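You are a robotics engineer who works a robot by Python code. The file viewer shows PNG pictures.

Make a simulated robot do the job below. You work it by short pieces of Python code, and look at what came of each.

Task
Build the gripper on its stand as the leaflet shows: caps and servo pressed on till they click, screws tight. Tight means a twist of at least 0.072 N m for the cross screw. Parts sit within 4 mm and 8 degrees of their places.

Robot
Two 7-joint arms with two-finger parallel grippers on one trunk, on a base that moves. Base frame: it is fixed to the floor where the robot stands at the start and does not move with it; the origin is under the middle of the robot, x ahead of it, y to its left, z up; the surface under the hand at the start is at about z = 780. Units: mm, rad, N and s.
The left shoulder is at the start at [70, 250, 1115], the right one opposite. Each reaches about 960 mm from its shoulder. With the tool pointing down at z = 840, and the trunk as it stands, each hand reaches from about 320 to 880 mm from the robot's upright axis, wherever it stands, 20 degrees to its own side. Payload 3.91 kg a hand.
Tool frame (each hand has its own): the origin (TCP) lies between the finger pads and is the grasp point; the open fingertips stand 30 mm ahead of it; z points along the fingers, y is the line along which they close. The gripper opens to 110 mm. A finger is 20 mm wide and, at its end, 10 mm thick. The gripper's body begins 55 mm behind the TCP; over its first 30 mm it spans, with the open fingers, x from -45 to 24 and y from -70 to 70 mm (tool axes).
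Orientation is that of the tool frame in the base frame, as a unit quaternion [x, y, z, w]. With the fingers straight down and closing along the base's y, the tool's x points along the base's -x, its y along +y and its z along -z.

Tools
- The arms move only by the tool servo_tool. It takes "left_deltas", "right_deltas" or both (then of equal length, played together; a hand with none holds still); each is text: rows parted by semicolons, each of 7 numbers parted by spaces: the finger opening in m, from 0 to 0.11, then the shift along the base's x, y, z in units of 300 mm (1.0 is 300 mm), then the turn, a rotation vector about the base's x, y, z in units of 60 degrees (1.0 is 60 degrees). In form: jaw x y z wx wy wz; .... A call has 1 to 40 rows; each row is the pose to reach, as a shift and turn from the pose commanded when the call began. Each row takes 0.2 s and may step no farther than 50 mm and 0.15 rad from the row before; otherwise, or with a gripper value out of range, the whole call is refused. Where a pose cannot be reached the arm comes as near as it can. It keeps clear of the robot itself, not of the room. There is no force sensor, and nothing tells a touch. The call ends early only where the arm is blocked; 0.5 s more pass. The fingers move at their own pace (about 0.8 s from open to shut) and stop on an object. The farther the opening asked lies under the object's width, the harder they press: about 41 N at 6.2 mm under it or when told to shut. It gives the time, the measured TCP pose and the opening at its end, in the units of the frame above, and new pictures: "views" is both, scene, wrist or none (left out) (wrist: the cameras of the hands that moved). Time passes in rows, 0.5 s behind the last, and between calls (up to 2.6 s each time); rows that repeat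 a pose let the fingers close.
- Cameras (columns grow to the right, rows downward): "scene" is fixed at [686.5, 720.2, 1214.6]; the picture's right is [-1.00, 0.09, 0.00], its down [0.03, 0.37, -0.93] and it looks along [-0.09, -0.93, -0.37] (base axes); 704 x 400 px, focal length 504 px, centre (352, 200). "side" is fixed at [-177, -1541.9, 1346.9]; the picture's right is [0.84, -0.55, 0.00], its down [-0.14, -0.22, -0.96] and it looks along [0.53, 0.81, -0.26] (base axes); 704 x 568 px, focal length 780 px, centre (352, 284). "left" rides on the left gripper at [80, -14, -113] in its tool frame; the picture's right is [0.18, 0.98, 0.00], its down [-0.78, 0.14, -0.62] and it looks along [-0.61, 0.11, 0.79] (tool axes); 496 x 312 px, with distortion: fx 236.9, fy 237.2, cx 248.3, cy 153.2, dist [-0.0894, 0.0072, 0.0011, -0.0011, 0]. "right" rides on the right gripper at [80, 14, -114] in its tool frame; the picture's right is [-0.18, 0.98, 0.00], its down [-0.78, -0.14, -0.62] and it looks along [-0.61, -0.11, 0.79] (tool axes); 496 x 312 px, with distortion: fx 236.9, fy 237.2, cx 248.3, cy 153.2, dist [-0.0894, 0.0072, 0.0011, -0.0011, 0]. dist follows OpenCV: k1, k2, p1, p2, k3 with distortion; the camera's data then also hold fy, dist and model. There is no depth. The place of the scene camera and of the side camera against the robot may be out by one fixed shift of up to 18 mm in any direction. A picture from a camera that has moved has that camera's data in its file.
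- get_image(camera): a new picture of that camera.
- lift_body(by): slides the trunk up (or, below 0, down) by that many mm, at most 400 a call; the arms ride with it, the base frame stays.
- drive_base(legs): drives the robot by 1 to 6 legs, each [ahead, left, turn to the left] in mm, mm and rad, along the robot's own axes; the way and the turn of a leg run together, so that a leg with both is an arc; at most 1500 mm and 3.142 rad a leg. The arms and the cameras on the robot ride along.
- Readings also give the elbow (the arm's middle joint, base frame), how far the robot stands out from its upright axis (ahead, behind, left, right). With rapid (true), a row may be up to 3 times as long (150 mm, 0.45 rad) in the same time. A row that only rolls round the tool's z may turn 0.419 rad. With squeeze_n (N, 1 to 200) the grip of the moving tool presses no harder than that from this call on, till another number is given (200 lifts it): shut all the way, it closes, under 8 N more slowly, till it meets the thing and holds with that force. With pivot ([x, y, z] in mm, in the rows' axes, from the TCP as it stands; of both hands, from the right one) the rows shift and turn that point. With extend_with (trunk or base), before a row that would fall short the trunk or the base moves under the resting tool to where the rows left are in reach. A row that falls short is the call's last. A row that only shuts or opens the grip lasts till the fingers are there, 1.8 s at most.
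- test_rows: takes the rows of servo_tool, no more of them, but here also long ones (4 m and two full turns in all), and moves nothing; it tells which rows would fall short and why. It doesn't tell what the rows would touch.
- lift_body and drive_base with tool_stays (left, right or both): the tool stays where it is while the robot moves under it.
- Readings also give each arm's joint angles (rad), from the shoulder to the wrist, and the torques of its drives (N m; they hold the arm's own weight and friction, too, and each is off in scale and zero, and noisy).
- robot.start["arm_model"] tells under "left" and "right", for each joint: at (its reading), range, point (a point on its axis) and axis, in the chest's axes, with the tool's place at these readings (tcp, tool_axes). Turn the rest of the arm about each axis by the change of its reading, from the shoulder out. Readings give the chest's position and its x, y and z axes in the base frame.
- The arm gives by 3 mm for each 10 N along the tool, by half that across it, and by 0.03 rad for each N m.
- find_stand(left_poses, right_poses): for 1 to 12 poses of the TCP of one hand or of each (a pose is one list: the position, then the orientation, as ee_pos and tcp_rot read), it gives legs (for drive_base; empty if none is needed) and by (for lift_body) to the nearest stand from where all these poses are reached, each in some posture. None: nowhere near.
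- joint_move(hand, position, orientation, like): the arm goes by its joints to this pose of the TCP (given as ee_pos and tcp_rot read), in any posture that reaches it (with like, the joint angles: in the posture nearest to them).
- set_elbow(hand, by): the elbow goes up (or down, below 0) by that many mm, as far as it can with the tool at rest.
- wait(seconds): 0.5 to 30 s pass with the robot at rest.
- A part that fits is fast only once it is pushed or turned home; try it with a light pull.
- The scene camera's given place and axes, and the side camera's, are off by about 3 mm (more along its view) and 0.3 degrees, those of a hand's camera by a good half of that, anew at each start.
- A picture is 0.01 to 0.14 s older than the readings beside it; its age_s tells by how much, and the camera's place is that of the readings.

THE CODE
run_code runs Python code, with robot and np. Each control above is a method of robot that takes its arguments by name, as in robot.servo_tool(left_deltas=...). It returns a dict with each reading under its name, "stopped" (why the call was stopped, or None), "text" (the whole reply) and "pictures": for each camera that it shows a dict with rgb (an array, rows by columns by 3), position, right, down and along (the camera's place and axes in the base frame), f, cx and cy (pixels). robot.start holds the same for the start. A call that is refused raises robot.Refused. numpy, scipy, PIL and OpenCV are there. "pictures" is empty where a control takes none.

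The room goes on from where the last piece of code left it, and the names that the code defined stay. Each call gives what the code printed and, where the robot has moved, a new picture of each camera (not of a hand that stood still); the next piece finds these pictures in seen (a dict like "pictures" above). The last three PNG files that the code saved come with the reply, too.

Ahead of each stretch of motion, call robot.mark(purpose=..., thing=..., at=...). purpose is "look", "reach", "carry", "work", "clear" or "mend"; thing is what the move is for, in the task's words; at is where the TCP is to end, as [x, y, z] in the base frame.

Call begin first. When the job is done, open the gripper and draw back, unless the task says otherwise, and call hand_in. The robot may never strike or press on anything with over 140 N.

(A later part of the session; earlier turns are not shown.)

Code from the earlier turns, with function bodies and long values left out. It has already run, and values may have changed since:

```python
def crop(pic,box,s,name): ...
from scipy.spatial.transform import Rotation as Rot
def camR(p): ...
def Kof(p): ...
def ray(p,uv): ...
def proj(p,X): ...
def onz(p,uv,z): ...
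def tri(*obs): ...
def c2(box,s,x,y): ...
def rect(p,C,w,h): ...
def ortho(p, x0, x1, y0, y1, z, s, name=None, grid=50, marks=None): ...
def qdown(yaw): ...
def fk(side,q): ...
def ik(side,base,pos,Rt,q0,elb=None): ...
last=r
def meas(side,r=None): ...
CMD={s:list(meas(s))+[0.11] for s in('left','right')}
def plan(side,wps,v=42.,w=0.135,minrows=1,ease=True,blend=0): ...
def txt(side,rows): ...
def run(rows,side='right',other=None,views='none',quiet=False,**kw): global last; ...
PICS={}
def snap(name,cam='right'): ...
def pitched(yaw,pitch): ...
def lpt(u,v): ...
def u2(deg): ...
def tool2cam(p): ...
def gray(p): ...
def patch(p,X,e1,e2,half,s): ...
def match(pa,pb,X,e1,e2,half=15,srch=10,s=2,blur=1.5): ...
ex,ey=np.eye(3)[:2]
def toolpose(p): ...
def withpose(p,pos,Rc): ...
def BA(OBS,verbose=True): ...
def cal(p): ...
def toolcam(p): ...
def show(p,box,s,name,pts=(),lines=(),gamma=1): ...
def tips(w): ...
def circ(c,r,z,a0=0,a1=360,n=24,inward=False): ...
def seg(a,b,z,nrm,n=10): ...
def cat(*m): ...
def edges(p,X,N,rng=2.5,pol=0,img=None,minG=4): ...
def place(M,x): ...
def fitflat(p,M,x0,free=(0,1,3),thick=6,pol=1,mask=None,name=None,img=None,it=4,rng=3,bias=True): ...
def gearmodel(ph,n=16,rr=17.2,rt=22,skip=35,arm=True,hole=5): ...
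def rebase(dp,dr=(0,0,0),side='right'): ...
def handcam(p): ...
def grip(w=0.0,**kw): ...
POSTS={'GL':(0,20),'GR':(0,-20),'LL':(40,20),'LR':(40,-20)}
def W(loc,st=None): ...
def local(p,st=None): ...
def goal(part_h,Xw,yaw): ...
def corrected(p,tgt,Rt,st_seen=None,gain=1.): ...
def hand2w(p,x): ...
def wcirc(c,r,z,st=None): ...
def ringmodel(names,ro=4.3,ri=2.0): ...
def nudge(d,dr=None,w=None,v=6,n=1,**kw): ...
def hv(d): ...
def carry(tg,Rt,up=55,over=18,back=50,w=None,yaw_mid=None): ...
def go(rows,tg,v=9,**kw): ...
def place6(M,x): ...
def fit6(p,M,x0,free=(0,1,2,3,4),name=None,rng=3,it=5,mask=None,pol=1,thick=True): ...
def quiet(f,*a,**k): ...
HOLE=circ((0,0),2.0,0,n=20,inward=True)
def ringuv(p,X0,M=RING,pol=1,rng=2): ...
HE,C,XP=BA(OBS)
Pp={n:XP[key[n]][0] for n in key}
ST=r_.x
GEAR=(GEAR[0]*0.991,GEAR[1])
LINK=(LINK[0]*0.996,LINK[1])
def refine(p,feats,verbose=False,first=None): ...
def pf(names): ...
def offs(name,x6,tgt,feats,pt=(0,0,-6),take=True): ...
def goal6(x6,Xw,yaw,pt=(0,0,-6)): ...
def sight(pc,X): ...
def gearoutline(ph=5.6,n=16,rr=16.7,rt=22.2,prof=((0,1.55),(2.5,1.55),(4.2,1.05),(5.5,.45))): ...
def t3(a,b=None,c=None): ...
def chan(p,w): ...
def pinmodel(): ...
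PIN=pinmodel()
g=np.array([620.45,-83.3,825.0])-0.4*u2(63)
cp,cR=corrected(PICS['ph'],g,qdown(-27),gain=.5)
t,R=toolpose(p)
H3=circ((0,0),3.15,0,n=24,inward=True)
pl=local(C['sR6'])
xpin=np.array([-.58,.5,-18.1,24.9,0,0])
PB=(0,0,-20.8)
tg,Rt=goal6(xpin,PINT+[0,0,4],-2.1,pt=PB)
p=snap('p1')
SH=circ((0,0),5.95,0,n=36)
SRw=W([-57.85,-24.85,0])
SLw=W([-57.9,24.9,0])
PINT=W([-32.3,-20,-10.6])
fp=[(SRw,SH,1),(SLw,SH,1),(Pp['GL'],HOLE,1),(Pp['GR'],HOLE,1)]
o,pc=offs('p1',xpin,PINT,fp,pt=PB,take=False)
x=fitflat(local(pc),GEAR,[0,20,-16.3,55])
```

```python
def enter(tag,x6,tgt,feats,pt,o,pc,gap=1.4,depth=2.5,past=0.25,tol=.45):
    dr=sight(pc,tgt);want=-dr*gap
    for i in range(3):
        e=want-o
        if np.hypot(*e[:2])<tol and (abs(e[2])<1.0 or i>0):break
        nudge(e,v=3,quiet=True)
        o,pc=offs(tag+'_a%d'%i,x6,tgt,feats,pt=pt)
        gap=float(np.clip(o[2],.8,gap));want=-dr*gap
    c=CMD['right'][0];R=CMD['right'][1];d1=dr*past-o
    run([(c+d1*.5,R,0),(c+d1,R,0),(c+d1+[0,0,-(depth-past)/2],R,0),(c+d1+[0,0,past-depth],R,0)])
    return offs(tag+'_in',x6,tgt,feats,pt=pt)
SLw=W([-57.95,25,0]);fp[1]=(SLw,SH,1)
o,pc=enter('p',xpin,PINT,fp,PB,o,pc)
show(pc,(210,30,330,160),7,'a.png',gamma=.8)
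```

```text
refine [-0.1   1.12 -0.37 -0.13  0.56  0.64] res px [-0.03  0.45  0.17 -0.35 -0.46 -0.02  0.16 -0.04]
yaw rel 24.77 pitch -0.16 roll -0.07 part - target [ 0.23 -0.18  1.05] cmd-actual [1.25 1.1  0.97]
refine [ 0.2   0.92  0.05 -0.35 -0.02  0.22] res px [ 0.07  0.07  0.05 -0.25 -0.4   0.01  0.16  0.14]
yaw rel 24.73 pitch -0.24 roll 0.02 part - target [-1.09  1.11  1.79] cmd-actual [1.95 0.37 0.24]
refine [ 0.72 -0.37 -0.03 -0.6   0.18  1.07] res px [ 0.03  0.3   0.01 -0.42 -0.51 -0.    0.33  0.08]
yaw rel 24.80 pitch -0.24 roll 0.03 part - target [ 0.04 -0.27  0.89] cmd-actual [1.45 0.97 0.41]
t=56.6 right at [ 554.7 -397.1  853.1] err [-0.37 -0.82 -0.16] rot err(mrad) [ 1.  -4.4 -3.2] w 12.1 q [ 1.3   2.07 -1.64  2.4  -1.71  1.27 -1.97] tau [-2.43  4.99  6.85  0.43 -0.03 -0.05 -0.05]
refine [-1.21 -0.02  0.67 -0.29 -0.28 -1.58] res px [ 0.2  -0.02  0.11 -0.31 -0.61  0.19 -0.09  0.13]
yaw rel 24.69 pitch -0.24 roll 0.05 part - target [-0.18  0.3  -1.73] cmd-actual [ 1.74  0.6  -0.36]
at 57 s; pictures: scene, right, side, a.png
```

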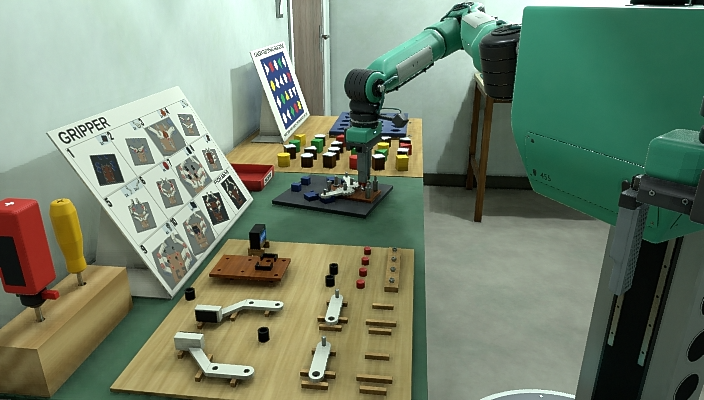

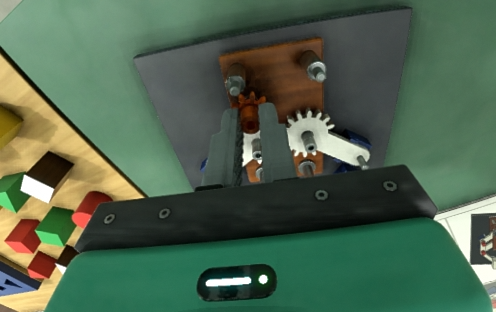

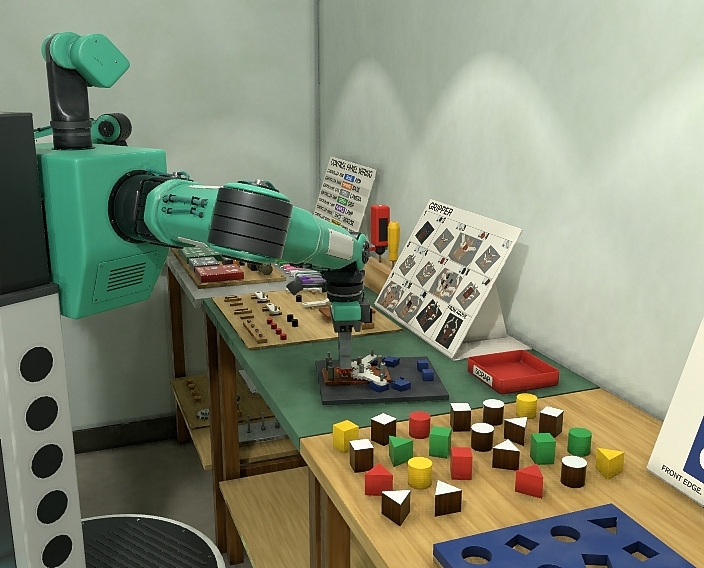

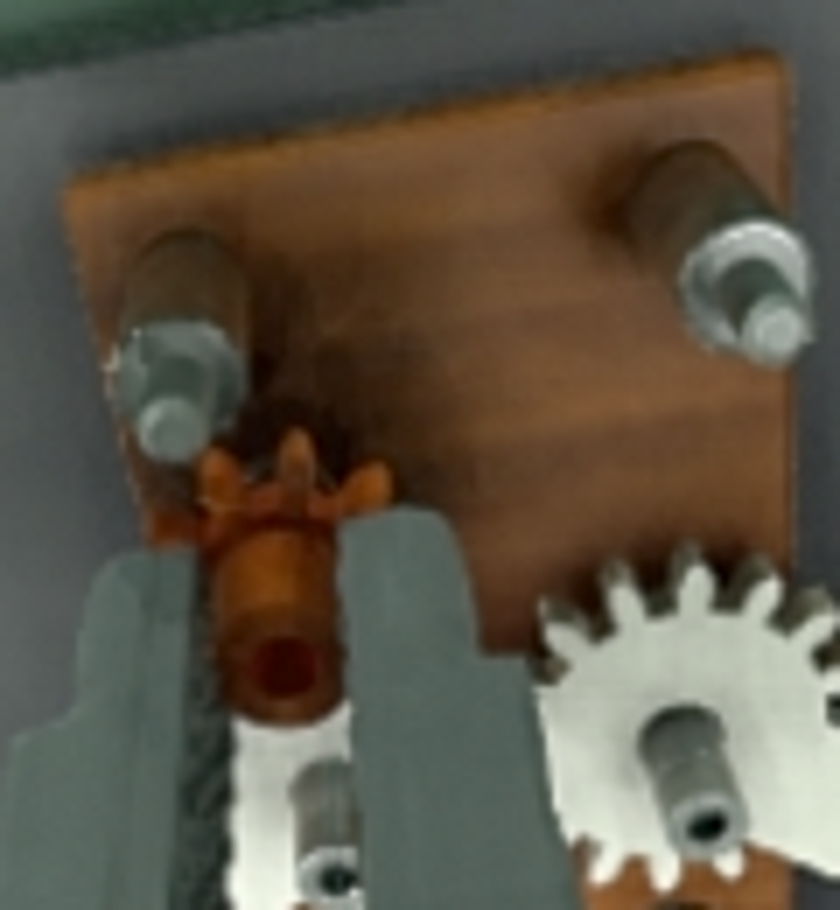

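```python
def tau3(): return last['right_joint torques'][2]
nudge([0,0,-6.3],v=3)
if tau3()>5.5:
    nudge([0,0,-3.7],v=2.5)
o,pc=offs('p3',xpin,PINT,fp,pt=PB)
show(pc,(210,30,330,160),7,'a.png',gamma=.8)
```

```text
t=57.6 right at [ 554.6 -396.6  847. ] err [-0.47 -0.32  0.04] rot err(mrad) [-0.5 -1.9 -3.2] w 12.1 q [ 1.29  2.06 -1.65  2.39 -1.73  1.25 -1.97] tau [-2.03  5.06  6.68  0.1  -0.36 -0.25  0.02]
t=58.2 right at [ 554.6 -396.2  843. ] err [-0.47  0.08 -0.26] rot err(mrad) [-0.9 -3.9 -3.2] w 12.1 q [ 1.29  2.06 -1.66  2.39 -1.74  1.24 -1.96] tau [-2.03  5.65  6.63  1.2  -0.01 -0.06 -0.05]
refine [-0.73 -0.61  0.63  0.15  0.46 -0.39] res px [-0.2   0.07  0.4  -0.04 -0.55 -0.01  0.14 -0.02]
yaw rel 24.70 pitch -0.14 roll -0.02 part - target [  0.03  -0.08 -11.9 ] cmd-actual [ 1.46  0.94 -0.2 ]
at 58 s; pictures: scene, right, side, a.png
```

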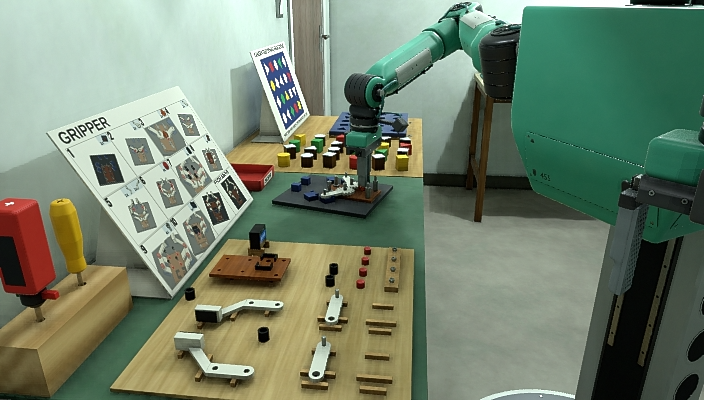

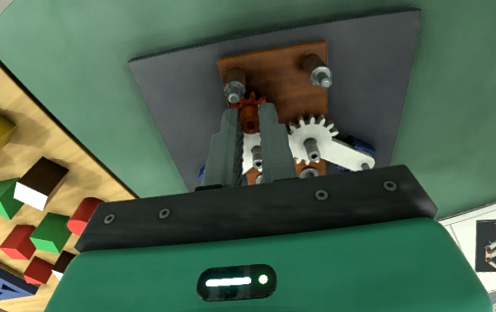

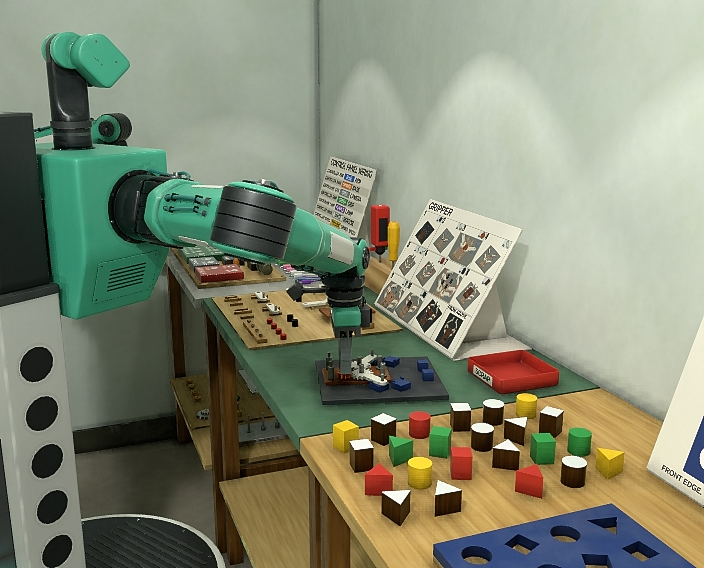

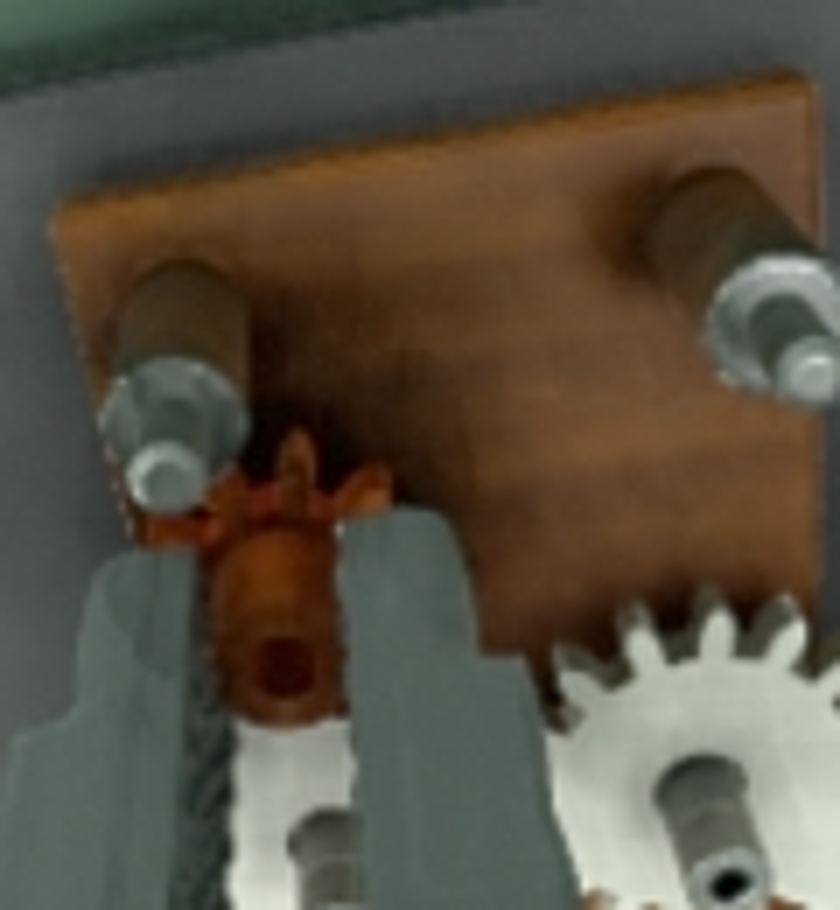

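```python
c=CMD['right'][0]
robot.mark(purpose='clear',thing='pinion',at=(c+[0,0,40]).tolist())
grip(0.021)
run(plan('right',[(c+[0,0,40],None,0.026)],v=22),quiet=True)
p=snap('p4');pc,t,R=refine(p,fp,verbose=True);pl=local(pc)
x=fitflat(chan(pl,[0,1,0]),H3,[-32.3,-20,-1.5,0],free=(0,1),thick=0)
ortho(pl,-70,50,-80,80,-16.3,8,'b.png',grid=10)
xl1=np.array([659.2,111.8,800.3,-102.5])
h=xl1[:3]+24*u2(xl1[3]);h[2]=858
robot.mark(purpose='reach',thing='link',at=[h[0],h[1],826])
c=CMD['right'][0]
run(plan('right',[(c+[5,40,5],None,.028),(h+[-8,-50,20],qdown(-99),.03),(h,qdown(xl1[3]),.03)],blend=.7))
p=snap('l1h');xl1=fitflat(cal(p),LINK,xl1,name='a.png')
```

```text
t=58.8 right at [ 554.2 -396.4  842.3] err [-0.87 -0.12 -0.96] rot err(mrad) [-0.5 -1.9 -3.2] w 21.6 q [ 1.29  2.06 -1.67  2.39 -1.74  1.24 -1.96] tau [-2.03  5.7   6.82  1.08 -0.01 -0.01 -0.01]
refine [-0.19  0.36  0.78  0.01 -0.03  0.22] res px [-0.09  0.12  0.15 -0.4  -0.41  0.22  0.26 -0.02]
fit [-32.75 -20.15  -1.5    0.  ] n 24 rms 0.09 bias -0.10
t=63.5 right at [652.4  88.7 859.8] err [-1.61  0.33  1.8 ] rot err(mrad) [-4.7 -3.8 -5.6] w 29.9 q [ 1.35  0.57 -1.48  1.97 -1.76  1.62  0.39] tau [22.23  1.03  9.38  1.74 -0.1  -0.1  -0.01]
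fit [ 658.92  112.63  800.3  -102.31] n 77 rms 0.21 bias 0.20
at 63 s; pictures: scene, right, side, b.png, a.png
```

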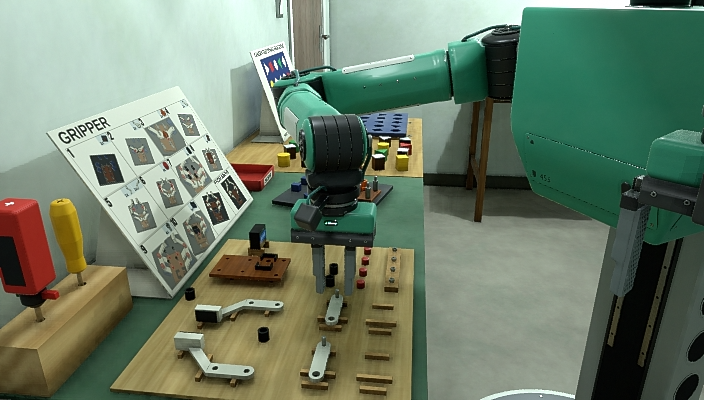

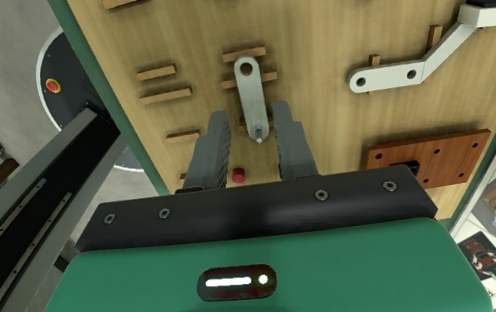

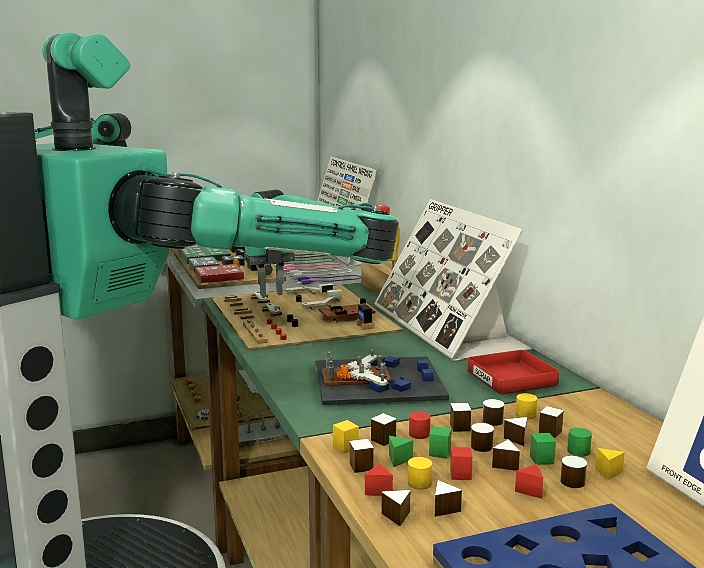

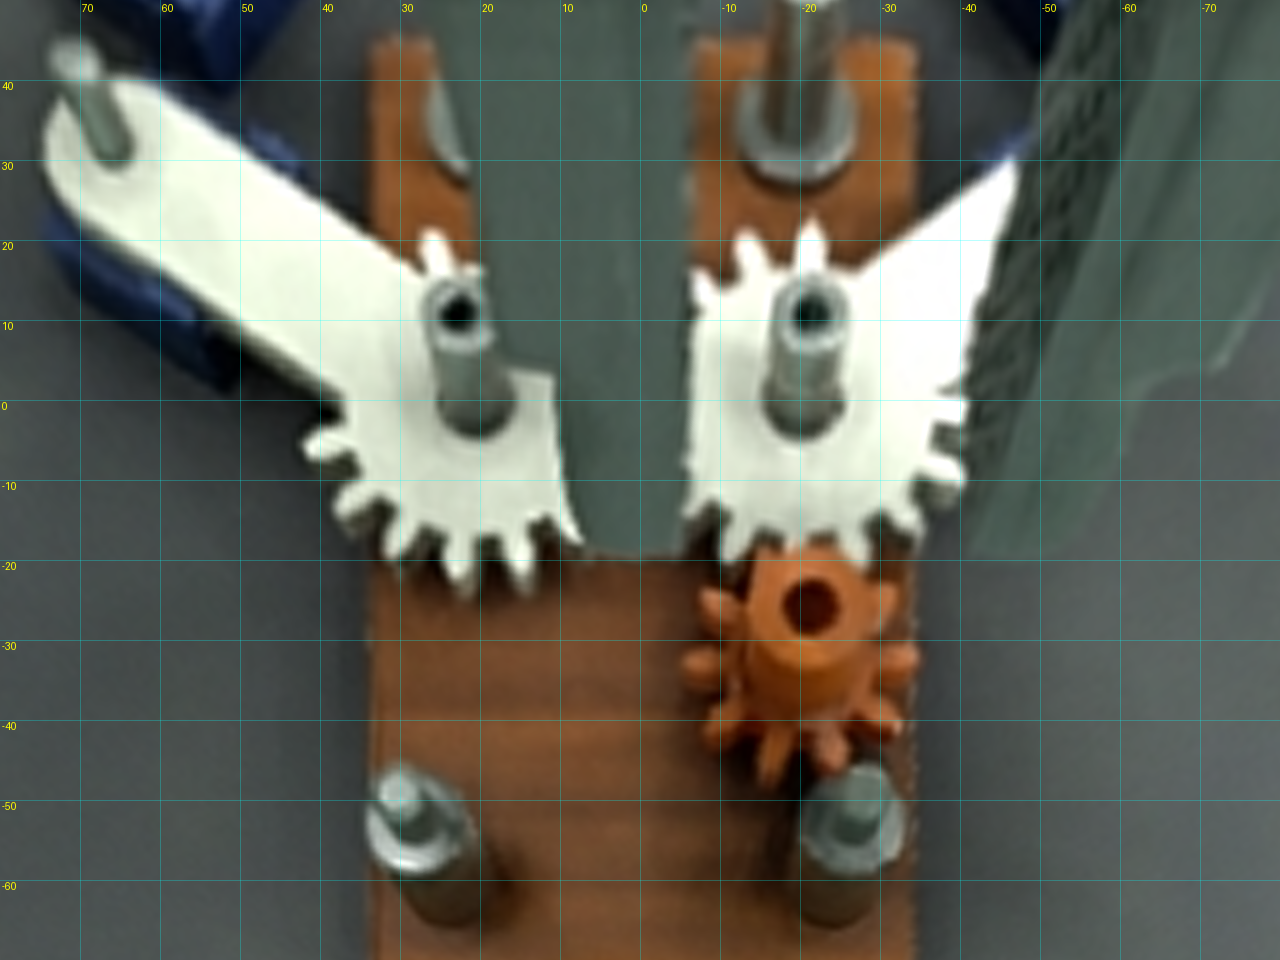

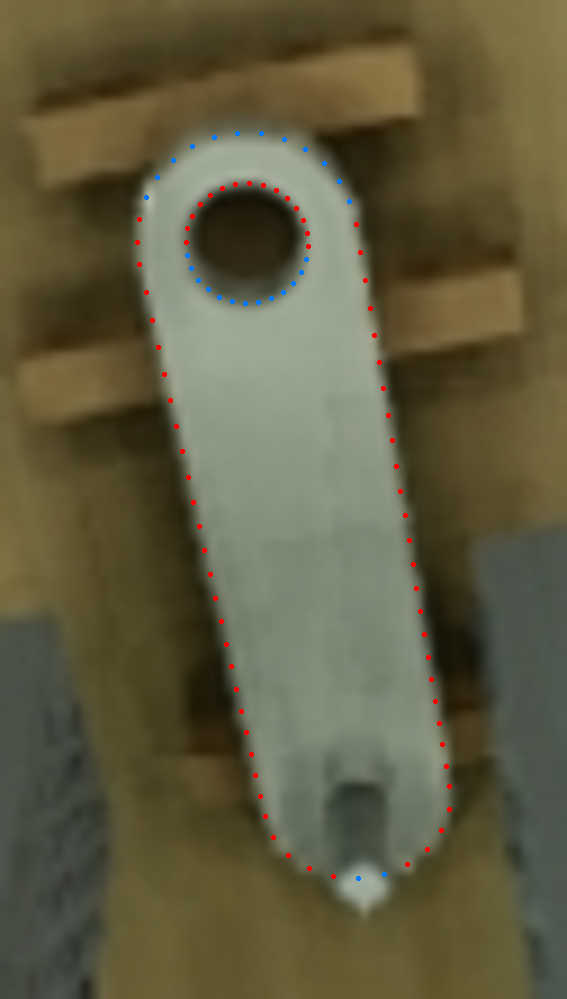

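```python
LM=~((LINK[0][:,0]>9)&(LINK[0][:,0]<53))&~((LINK[0][:,0]>50)&(LINK[0][:,1]>6))
def picklink(tag,xl):
    g=xl[:3]+24*u2(xl[3])-.4*u2(xl[3]+90);g[2]=826.0
    cp,cR=corrected(PICS[tag+'h'],g,qdown(xl[3]),gain=.5);cp[2]=.5*(cp[2]+g[2])
    run(plan('right',[(cp+[0,0,16],cR,0.027),(cp,None,0.026)],v=14))
    p=snap(tag+'d');x=fitflat(handcam(p),LINK,[-24,.4,-25.7,0],free=(0,1,2,3));z1=toolpose(p)[0][2]
    assert abs(x[1]-.4)<2.5 and -27.5<x[2]<-23.5
    grip(0.0,squeeze_n=35)
    p=snap(tag+'c');z2=toolpose(p)[0][2];zr=xl[2]-(z1+z2)/2;z=.5*(zr+x[2]);print('z read %.2f scale %.2f'%(zr,x[2]))
    x=fitflat(handcam(p),LINK,[x[0],.4,z,0],mask=LM,name='a.png')
    return np.r_[x,0,0]
x6=picklink('l1',xl1)
tg,Rt=goal6(x6,Pp['LR']+[0,0,4],ST[3]-55)
robot.mark(purpose='carry',thing='link',at=(tg-[0,0,25]).tolist())
go(carry(tg+[1.2,.4,0],Rt,up=55,over=18,back=40),tg+[1.2,.4,0])
p=snap('l1s');fitflat(handcam(p),LINK,x6[:4],mask=LM)
fl=pf(['LL'])+[(Pp['GL'],HOLE,1),(Pp['GR'],HOLE,1)]
o,pc=offs('l1s',x6,Pp['LR'],fl,take=False)
show(pc,(130,0,370,170),6,'b.png',lines=[wcirc(POSTS[n],4.4,0) for n in POSTS],gamma=.8)
```

```text
t=64.5 right at [654.1  87.1 826.1] err [-1.78 -0.64  0.73] rot err(mrad) [-6.6 -5.6 -1. ] w 26.8 q [ 1.31  0.57 -1.51  1.94 -1.81  1.58  0.36] tau [23.15  1.31  8.9   1.85 -0.09 -0.11 -0.03]
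fit [-24.67  -0.94 -26.15   0.04] n 76 rms 0.22 bias 0.37
t=65.4 right at [653.9  87.  826.3] err [-1.98 -0.74  0.93] rot err(mrad) [-1.  -6.2 -1. ] w 17.1 q [ 1.3   0.57 -1.51  1.95 -1.81  1.58  0.36] tau [22.01  0.61  7.79  1.59  0.12 -0.01  0.  ]
z read -25.58 scale -26.15
fit [-24.85   0.59 -25.86  -0.01] n 37 rms 0.23 bias 0.26
t=69.9 right at [ 621.6 -454.2  863.4] err [-0.24 -0.71  0.48] rot err(mrad) [ 0.   0.  -5.1] w 17.1 q [ 1.28  2.   -1.54  2.15 -1.6   1.31 -1.2 ] tau [-0.09  6.52  8.2  -0.25  0.01 -0.02 -0.09]
fit [-24.8    0.61 -25.86  -0.18] n 36 rms 0.17 bias 0.14
refine [-0.4   0.17 -0.07 -0.01  0.09  0.2 ] res px [-0.03 -0.02  0.01 -0.    0.    0.02]
yaw rel -55.22 pitch -0.04 roll 0.01 part - target [0.52 0.1  3.89] cmd-actual [0.78 0.29 0.09]
at 70 s; pictures: scene, right, side, a.png, b.png
```

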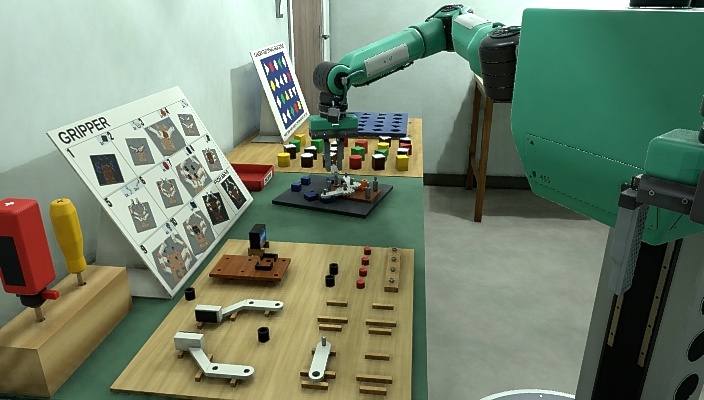

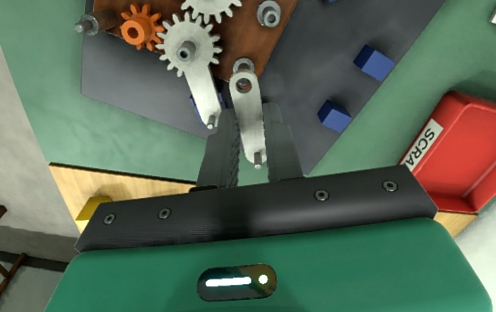

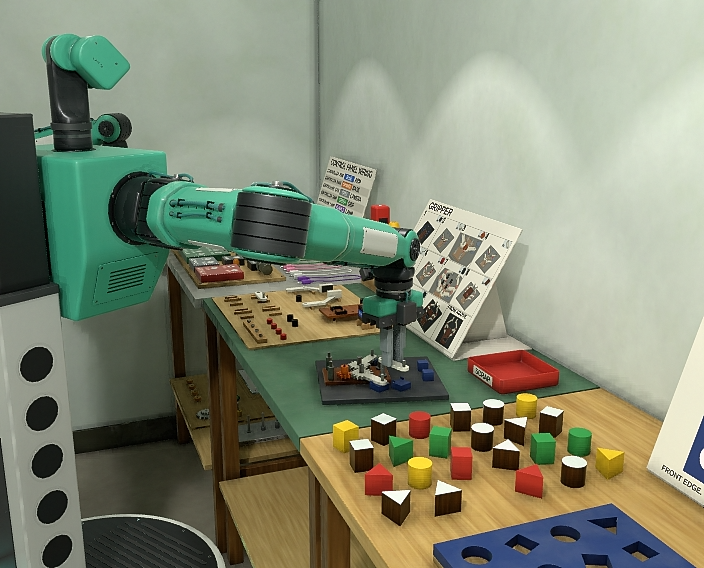

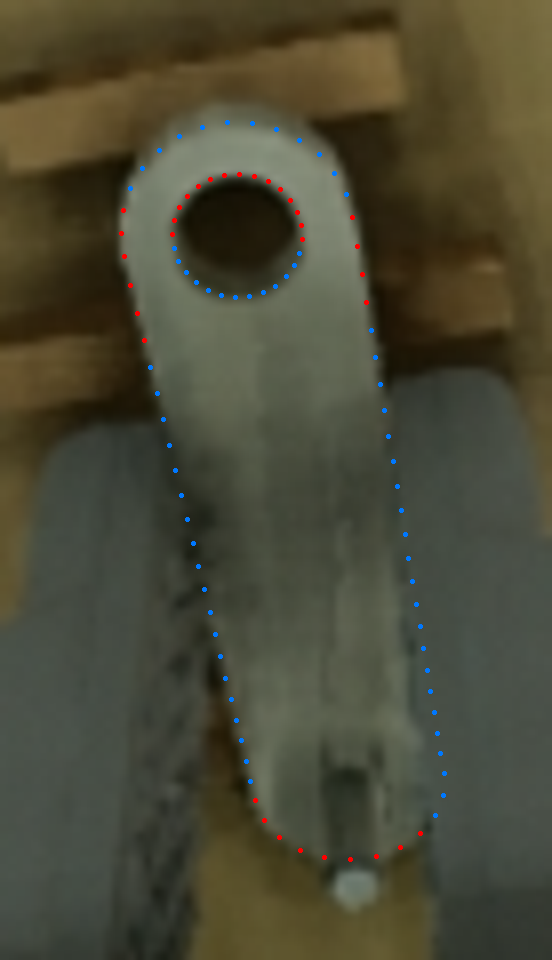

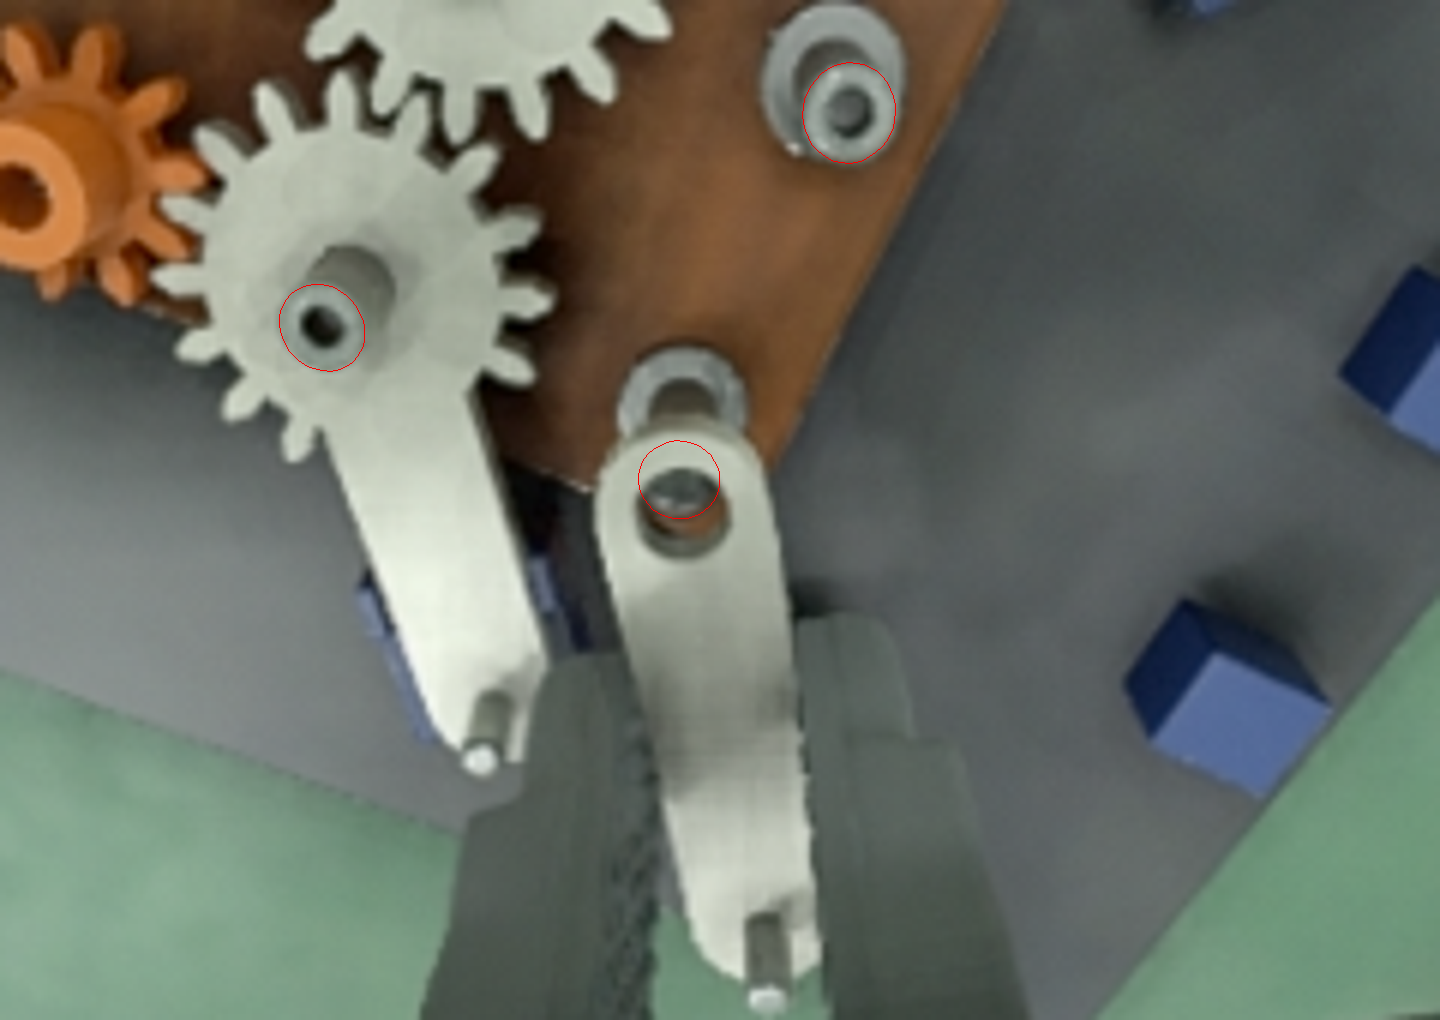

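```python
# true hand steps between the pinion pictures, from image registration on the base plate
def relshift(ka,kb,pts,z):
    pa=cal(PICS[ka]);pb=dict(PICS[kb]);pb=withpose(pb,pa['position']+(PICS[kb]['cmd'][0]-PICS[ka]['cmd'][0]),Rot.from_matrix(camR(pa).T))
    out=[]
    for q in pts:
        X=W([*q,z]);uv,c=match(pa,pb,X,ex,ey,half=9,srch=4,s=4,blur=.3)
        if uv is not None: out.append(X-onz(pb,uv,X[2]))
    return np.array(out)[:,:2]
seq=['p1','p_a0','p_a1','p_a2','p_in','p3']
for a,b in zip(seq,seq[1:]):
    print(a,b,'cmd step',PICS[b]['cmd'][0]-PICS[a]['cmd'][0],'extra',relshift(a,b,[(-14,32),(-16,14),(-68,30)],-20).ravel())
_refine=refine
def refine(p,feats,verbose=False):
    pc=cal(p);f2=[f for f in feats if (lambda uv:8<uv[0]<488 and 7<uv[1]<185)(proj(pc,f[0])[0])]
    return _refine(p,f2,verbose)
o,pc=offs('l1s',x6,Pp['LR'],fl,take=False)
```

```text
p1 p_a0 cmd step [ 0.95  0.88 -1.97] extra [ 0.49 -0.84  0.57 -0.76  0.98 -0.83]
p_a0 p_a1 cmd step [-0.68  0.5   0.  ] extra [-0.1   0.71 -0.14  0.7  -0.21  0.71]
p_a1 p_a2 cmd step [ 0.64 -0.79 -0.73] extra [ 0.38 -0.62  0.33 -0.5   0.58 -0.43]
p_a2 p_in cmd step [ 0.06  0.2  -3.39] extra [ 0.04  0.23  0.12  0.11 -0.24  0.22]
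p_in p3 cmd step [  0.   0. -10.] extra [ 0.02 -0.23  0.13 -0.25  0.24 -0.19]
refine [-0.4   0.17 -0.07  0.01  0.08  0.24] res px [-0.02 -0.02  0.01  0.02]
yaw rel -55.22 pitch -0.04 roll 0.01 part - target [0.52 0.1  3.9 ] cmd-actual [0.78 0.29 0.09]
at 70 s; pictures: none, as the robot has not moved
```

```python
def soft(e): 
    e=np.array(e,float);m=np.hypot(*e[:2]);e[:2]*=max(m-.4,.4*m)/max(m,1e-6);return e
def enter(tag,x6,tgt,feats,pt,o,pc,gap=1.2,depth=2.6,tol=.5,cb=None):
    dr=sight(pc,tgt);R=CMD['right'][1];bias=np.r_[-dr[:2]*.5,0]
    if o[2]>gap+1.2:
        e=bias-o;c=CMD['right'][0];dz=o[2]-gap
        e=soft(e) if dz<4.5 else e
        n=int(np.ceil(dz/2.5))
        run([(c+[e[0],e[1],-dz*(i+1)/n],R,0) for i in range(n)],quiet=True)
        o,pc=offs(tag+'_a',x6,tgt,feats,pt=pt)
    for i in range(2):
        e=bias-o;e[2]=0
        if np.hypot(*e[:2])<tol+.25:break
        nudge(soft(e),quiet=True);o,pc=offs(tag+'_b%d'%i,x6,tgt,feats,pt=pt)
    c=CMD['right'][0];e=soft(-o);e[2]=0;dz=o[2]+depth
    run([(c+e*min(1,(i+1)/2)+[0,0,-dz*(i+1)/3],R,0) for i in range(3)])
    return offs(tag+'_in',x6,tgt,feats,pt=pt)
fl=pf(['LL'])+[(Pp['GL'],HOLE,1),(Pp['GR'],HOLE,1),(SRw,SH,1)]
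o,pc=enter('l1',x6,Pp['LR'],fl[:3],(0,0,-6),o,pc)
fitflat(handcam(PICS['l1_in']),LINK,x6[:4],mask=LM)
show(pc,(190,40,310,175),8,'a.png',lines=[wcirc(POSTS[n],4.4,0) for n in POSTS],gamma=.8)
```

```text
refine [ 0.45  0.55  0.2   0.13 -0.06 -0.25] res px [ 0.05 -0.   -0.04 -0.01]
yaw rel -55.22 pitch -0.07 roll -0.03 part - target [-0.6   0.21  1.62] cmd-actual [ 1.69  0.2  -0.35]
t=71.4 right at [ 620.3 -454.5  858.1] err [-1.58 -0.96  2.09] rot err(mrad) [-1.3 -1.5 -5.1] w 17.1 q [ 1.27  2.   -1.55  2.15 -1.61  1.29 -1.2 ] tau [-1.68  5.41  6.44 -0.13  0.14 -0.26 -0.02]
refine [0.22 0.58 0.67 0.19 0.09 0.14] res px [ 0.06 -0.06 -0.06  0.06]
yaw rel -55.30 pitch -0.05 roll 0.08 part - target [-0.7   0.3  -0.01] cmd-actual [ 2.11  0.04 -2.93]
fit [-24.79   0.58 -25.86   0.18] n 34 rms 0.29 bias 0.16
at 71 s; pictures: scene, right, side, a.png
```

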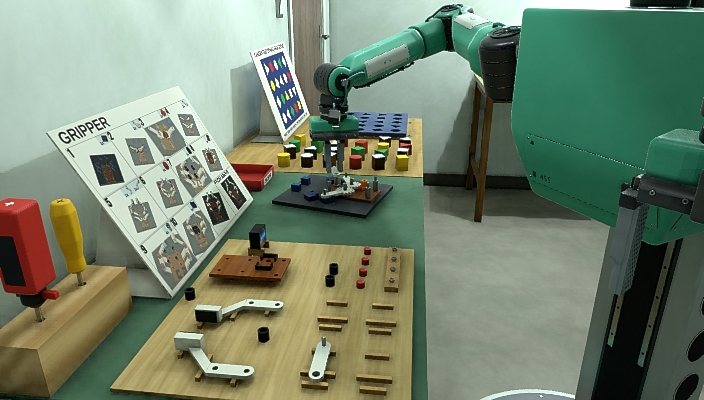

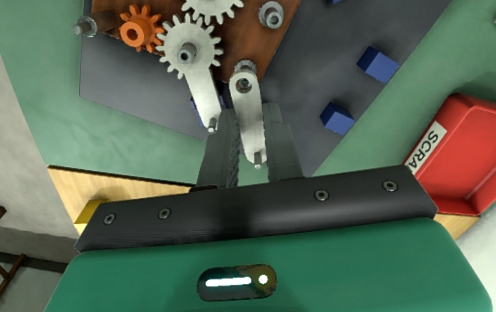

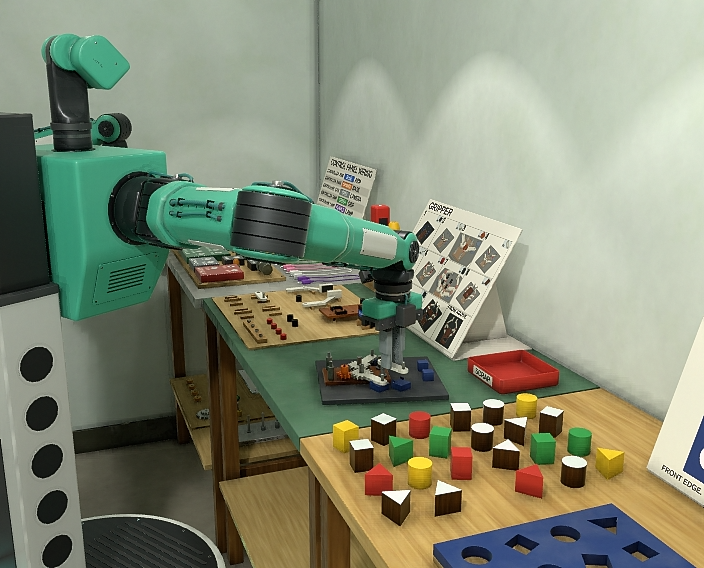

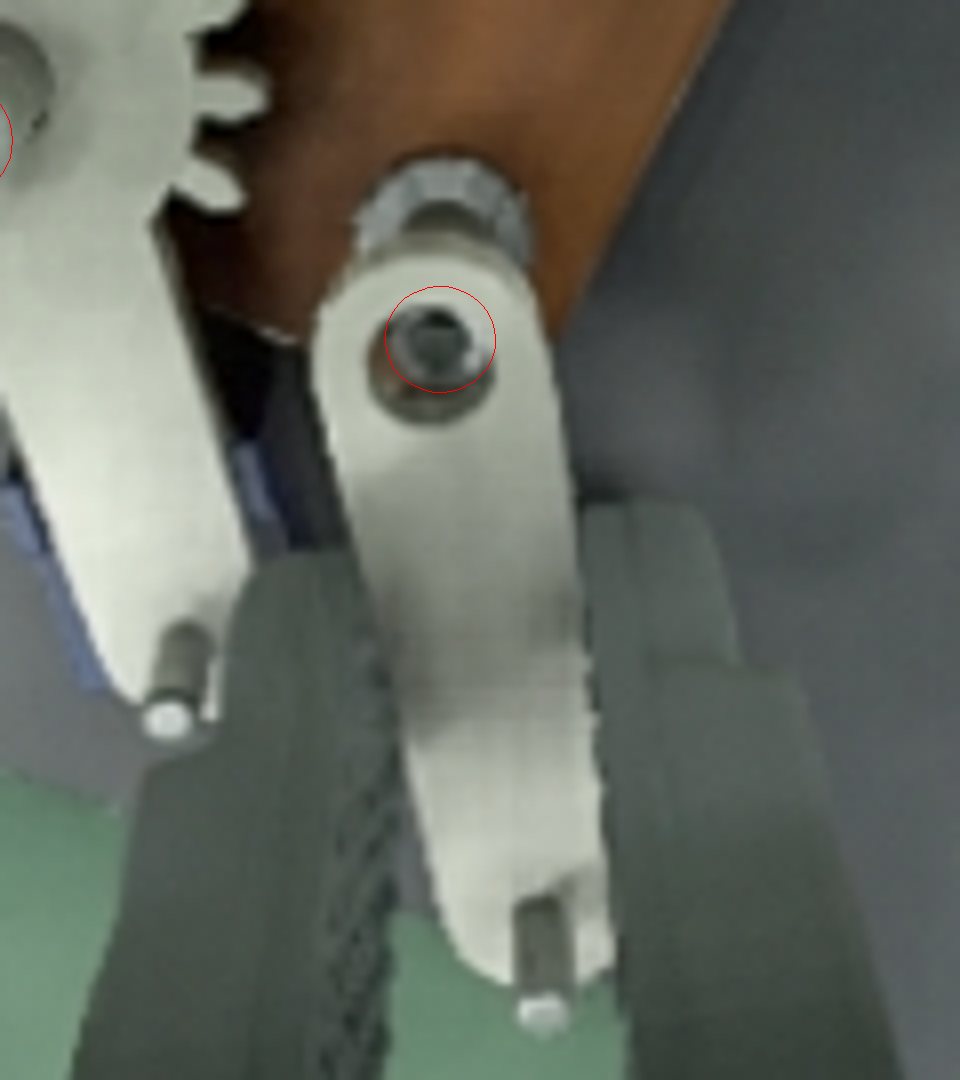

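```python
c=CMD['right'][0];R=CMD['right'][1]
run([(c+[.1,-.1,2.0],R,0),(c+[.45,-.25,2.0],R,0),(c+[.45,-.25,1],R,0),(c+[.45,-.25,0],R,0)])
o,pc=offs('l1_c',x6,Pp['LR'],fl[:3])
```

```text
t=72.5 right at [ 619.9 -453.4  856.5] err [-2.43  0.39  0.49] rot err(mrad) [ 0.   0.  -5.1] w 17.1 q [ 1.27  2.   -1.55  2.15 -1.61  1.29 -1.2 ] tau [-0.23  6.35  8.4   0.08 -0.06 -0.09 -0.02]
refine [ 0.49  0.03  0.22  0.06 -0.06 -0.29] res px [ 0.04  0.02 -0.03 -0.01]
yaw rel -55.25 pitch -0.05 roll -0.03 part - target [ 0.35  0.46 -2.44] cmd-actual [ 1.43 -0.37 -0.5 ]
at 73 s; pictures: scene, side
```

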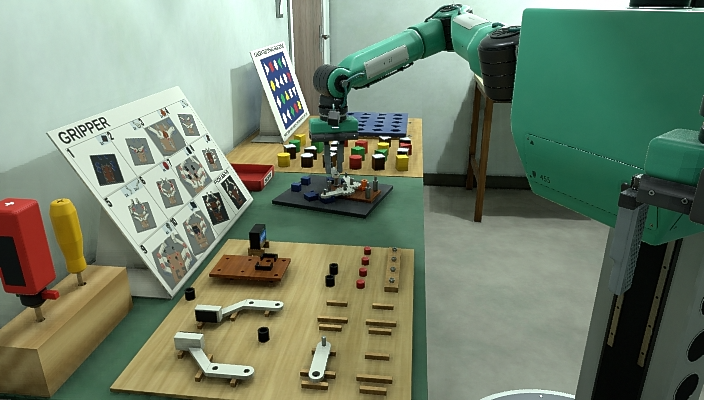

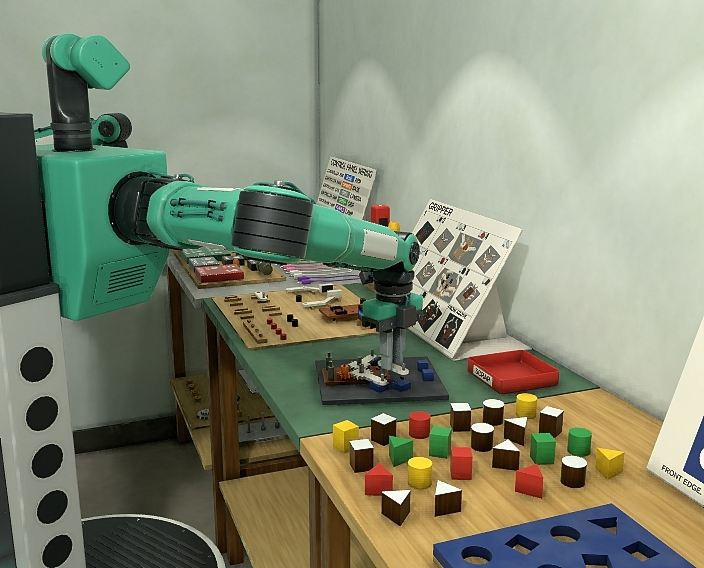

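```python
def down(dz,lat=(0,0),v=5):
    c=CMD['right'][0];l=np.r_[lat,0]
    return run(plan('right',[(c+l+[0,0,-2],None,None),(c+l+[0,0,-dz],None,None)],v=v,ease=False))
down(18,(0,-.2))
o,pc=offs('l1_e',x6,Pp['LR'],fl[:3])
if o[2]<-19:
    c=CMD['right'][0]
    robot.mark(purpose='clear',thing='link',at=(c+[0,0,40]).tolist())
    grip(0.022)
    run(plan('right',[(c+[0,0,40],None,0.022)],v=20),quiet=True)
    p=snap('l1_f');pc,t,R=refine(p,fl[:3]+[(Pp['LR'],HOLE,1)],verbose=True);pl=local(pc)
    fitflat(pl,LINK,[40,-20,-16.3,-55],name='a.png');fitflat(pl,GEAR,[0,-20,-16.3,-55])
    ortho(pl,-50,100,-100,40,-16.3,7,'b.png',grid=10)
```

```text
t=73.7 right at [ 621.7 -454.3  837.9] err [-0.63 -0.31 -0.11] rot err(mrad) [-1.5  1.3 -5.1] w 17.1 q [ 1.25  1.98 -1.59  2.13 -1.64  1.24 -1.19] tau [-0.07  7.34  8.1  -0.53 -0.34 -0.18 -0.02]
refine [0.1  0.02 0.72 0.12 0.11 0.08] res px [ 0.04 -0.03 -0.04  0.04]
yaw rel -55.22 pitch -0.03 roll -0.12 part - target [  0.53  -0.25 -21.09] cmd-actual [1.19 0.14 0.16]
t=74.4 right at [ 622.  -454.7  838.1] err [-0.33 -0.71  0.09] rot err(mrad) [-1.3 -1.5 -3.6] w 21.8 q [ 1.25  1.98 -1.59  2.13 -1.64  1.23 -1.19] tau [-0.82  6.47  7.45  0.29 -0.02  0.08  0.01]
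refine [-0.53  0.15  0.5   0.06  0.11 -0.09] res px [ 0.04 -0.06 -0.01 -0.03 -0.06  0.11]
fit [ 40.42 -19.91 -16.3  -55.15] n 77 rms 0.19 bias 0.23
fit [ -0.33 -20.11 -16.3  -55.5 ] n 72 rms 0.31 bias 0.21
at 76 s; pictures: scene, right, side, a.png, b.png
```

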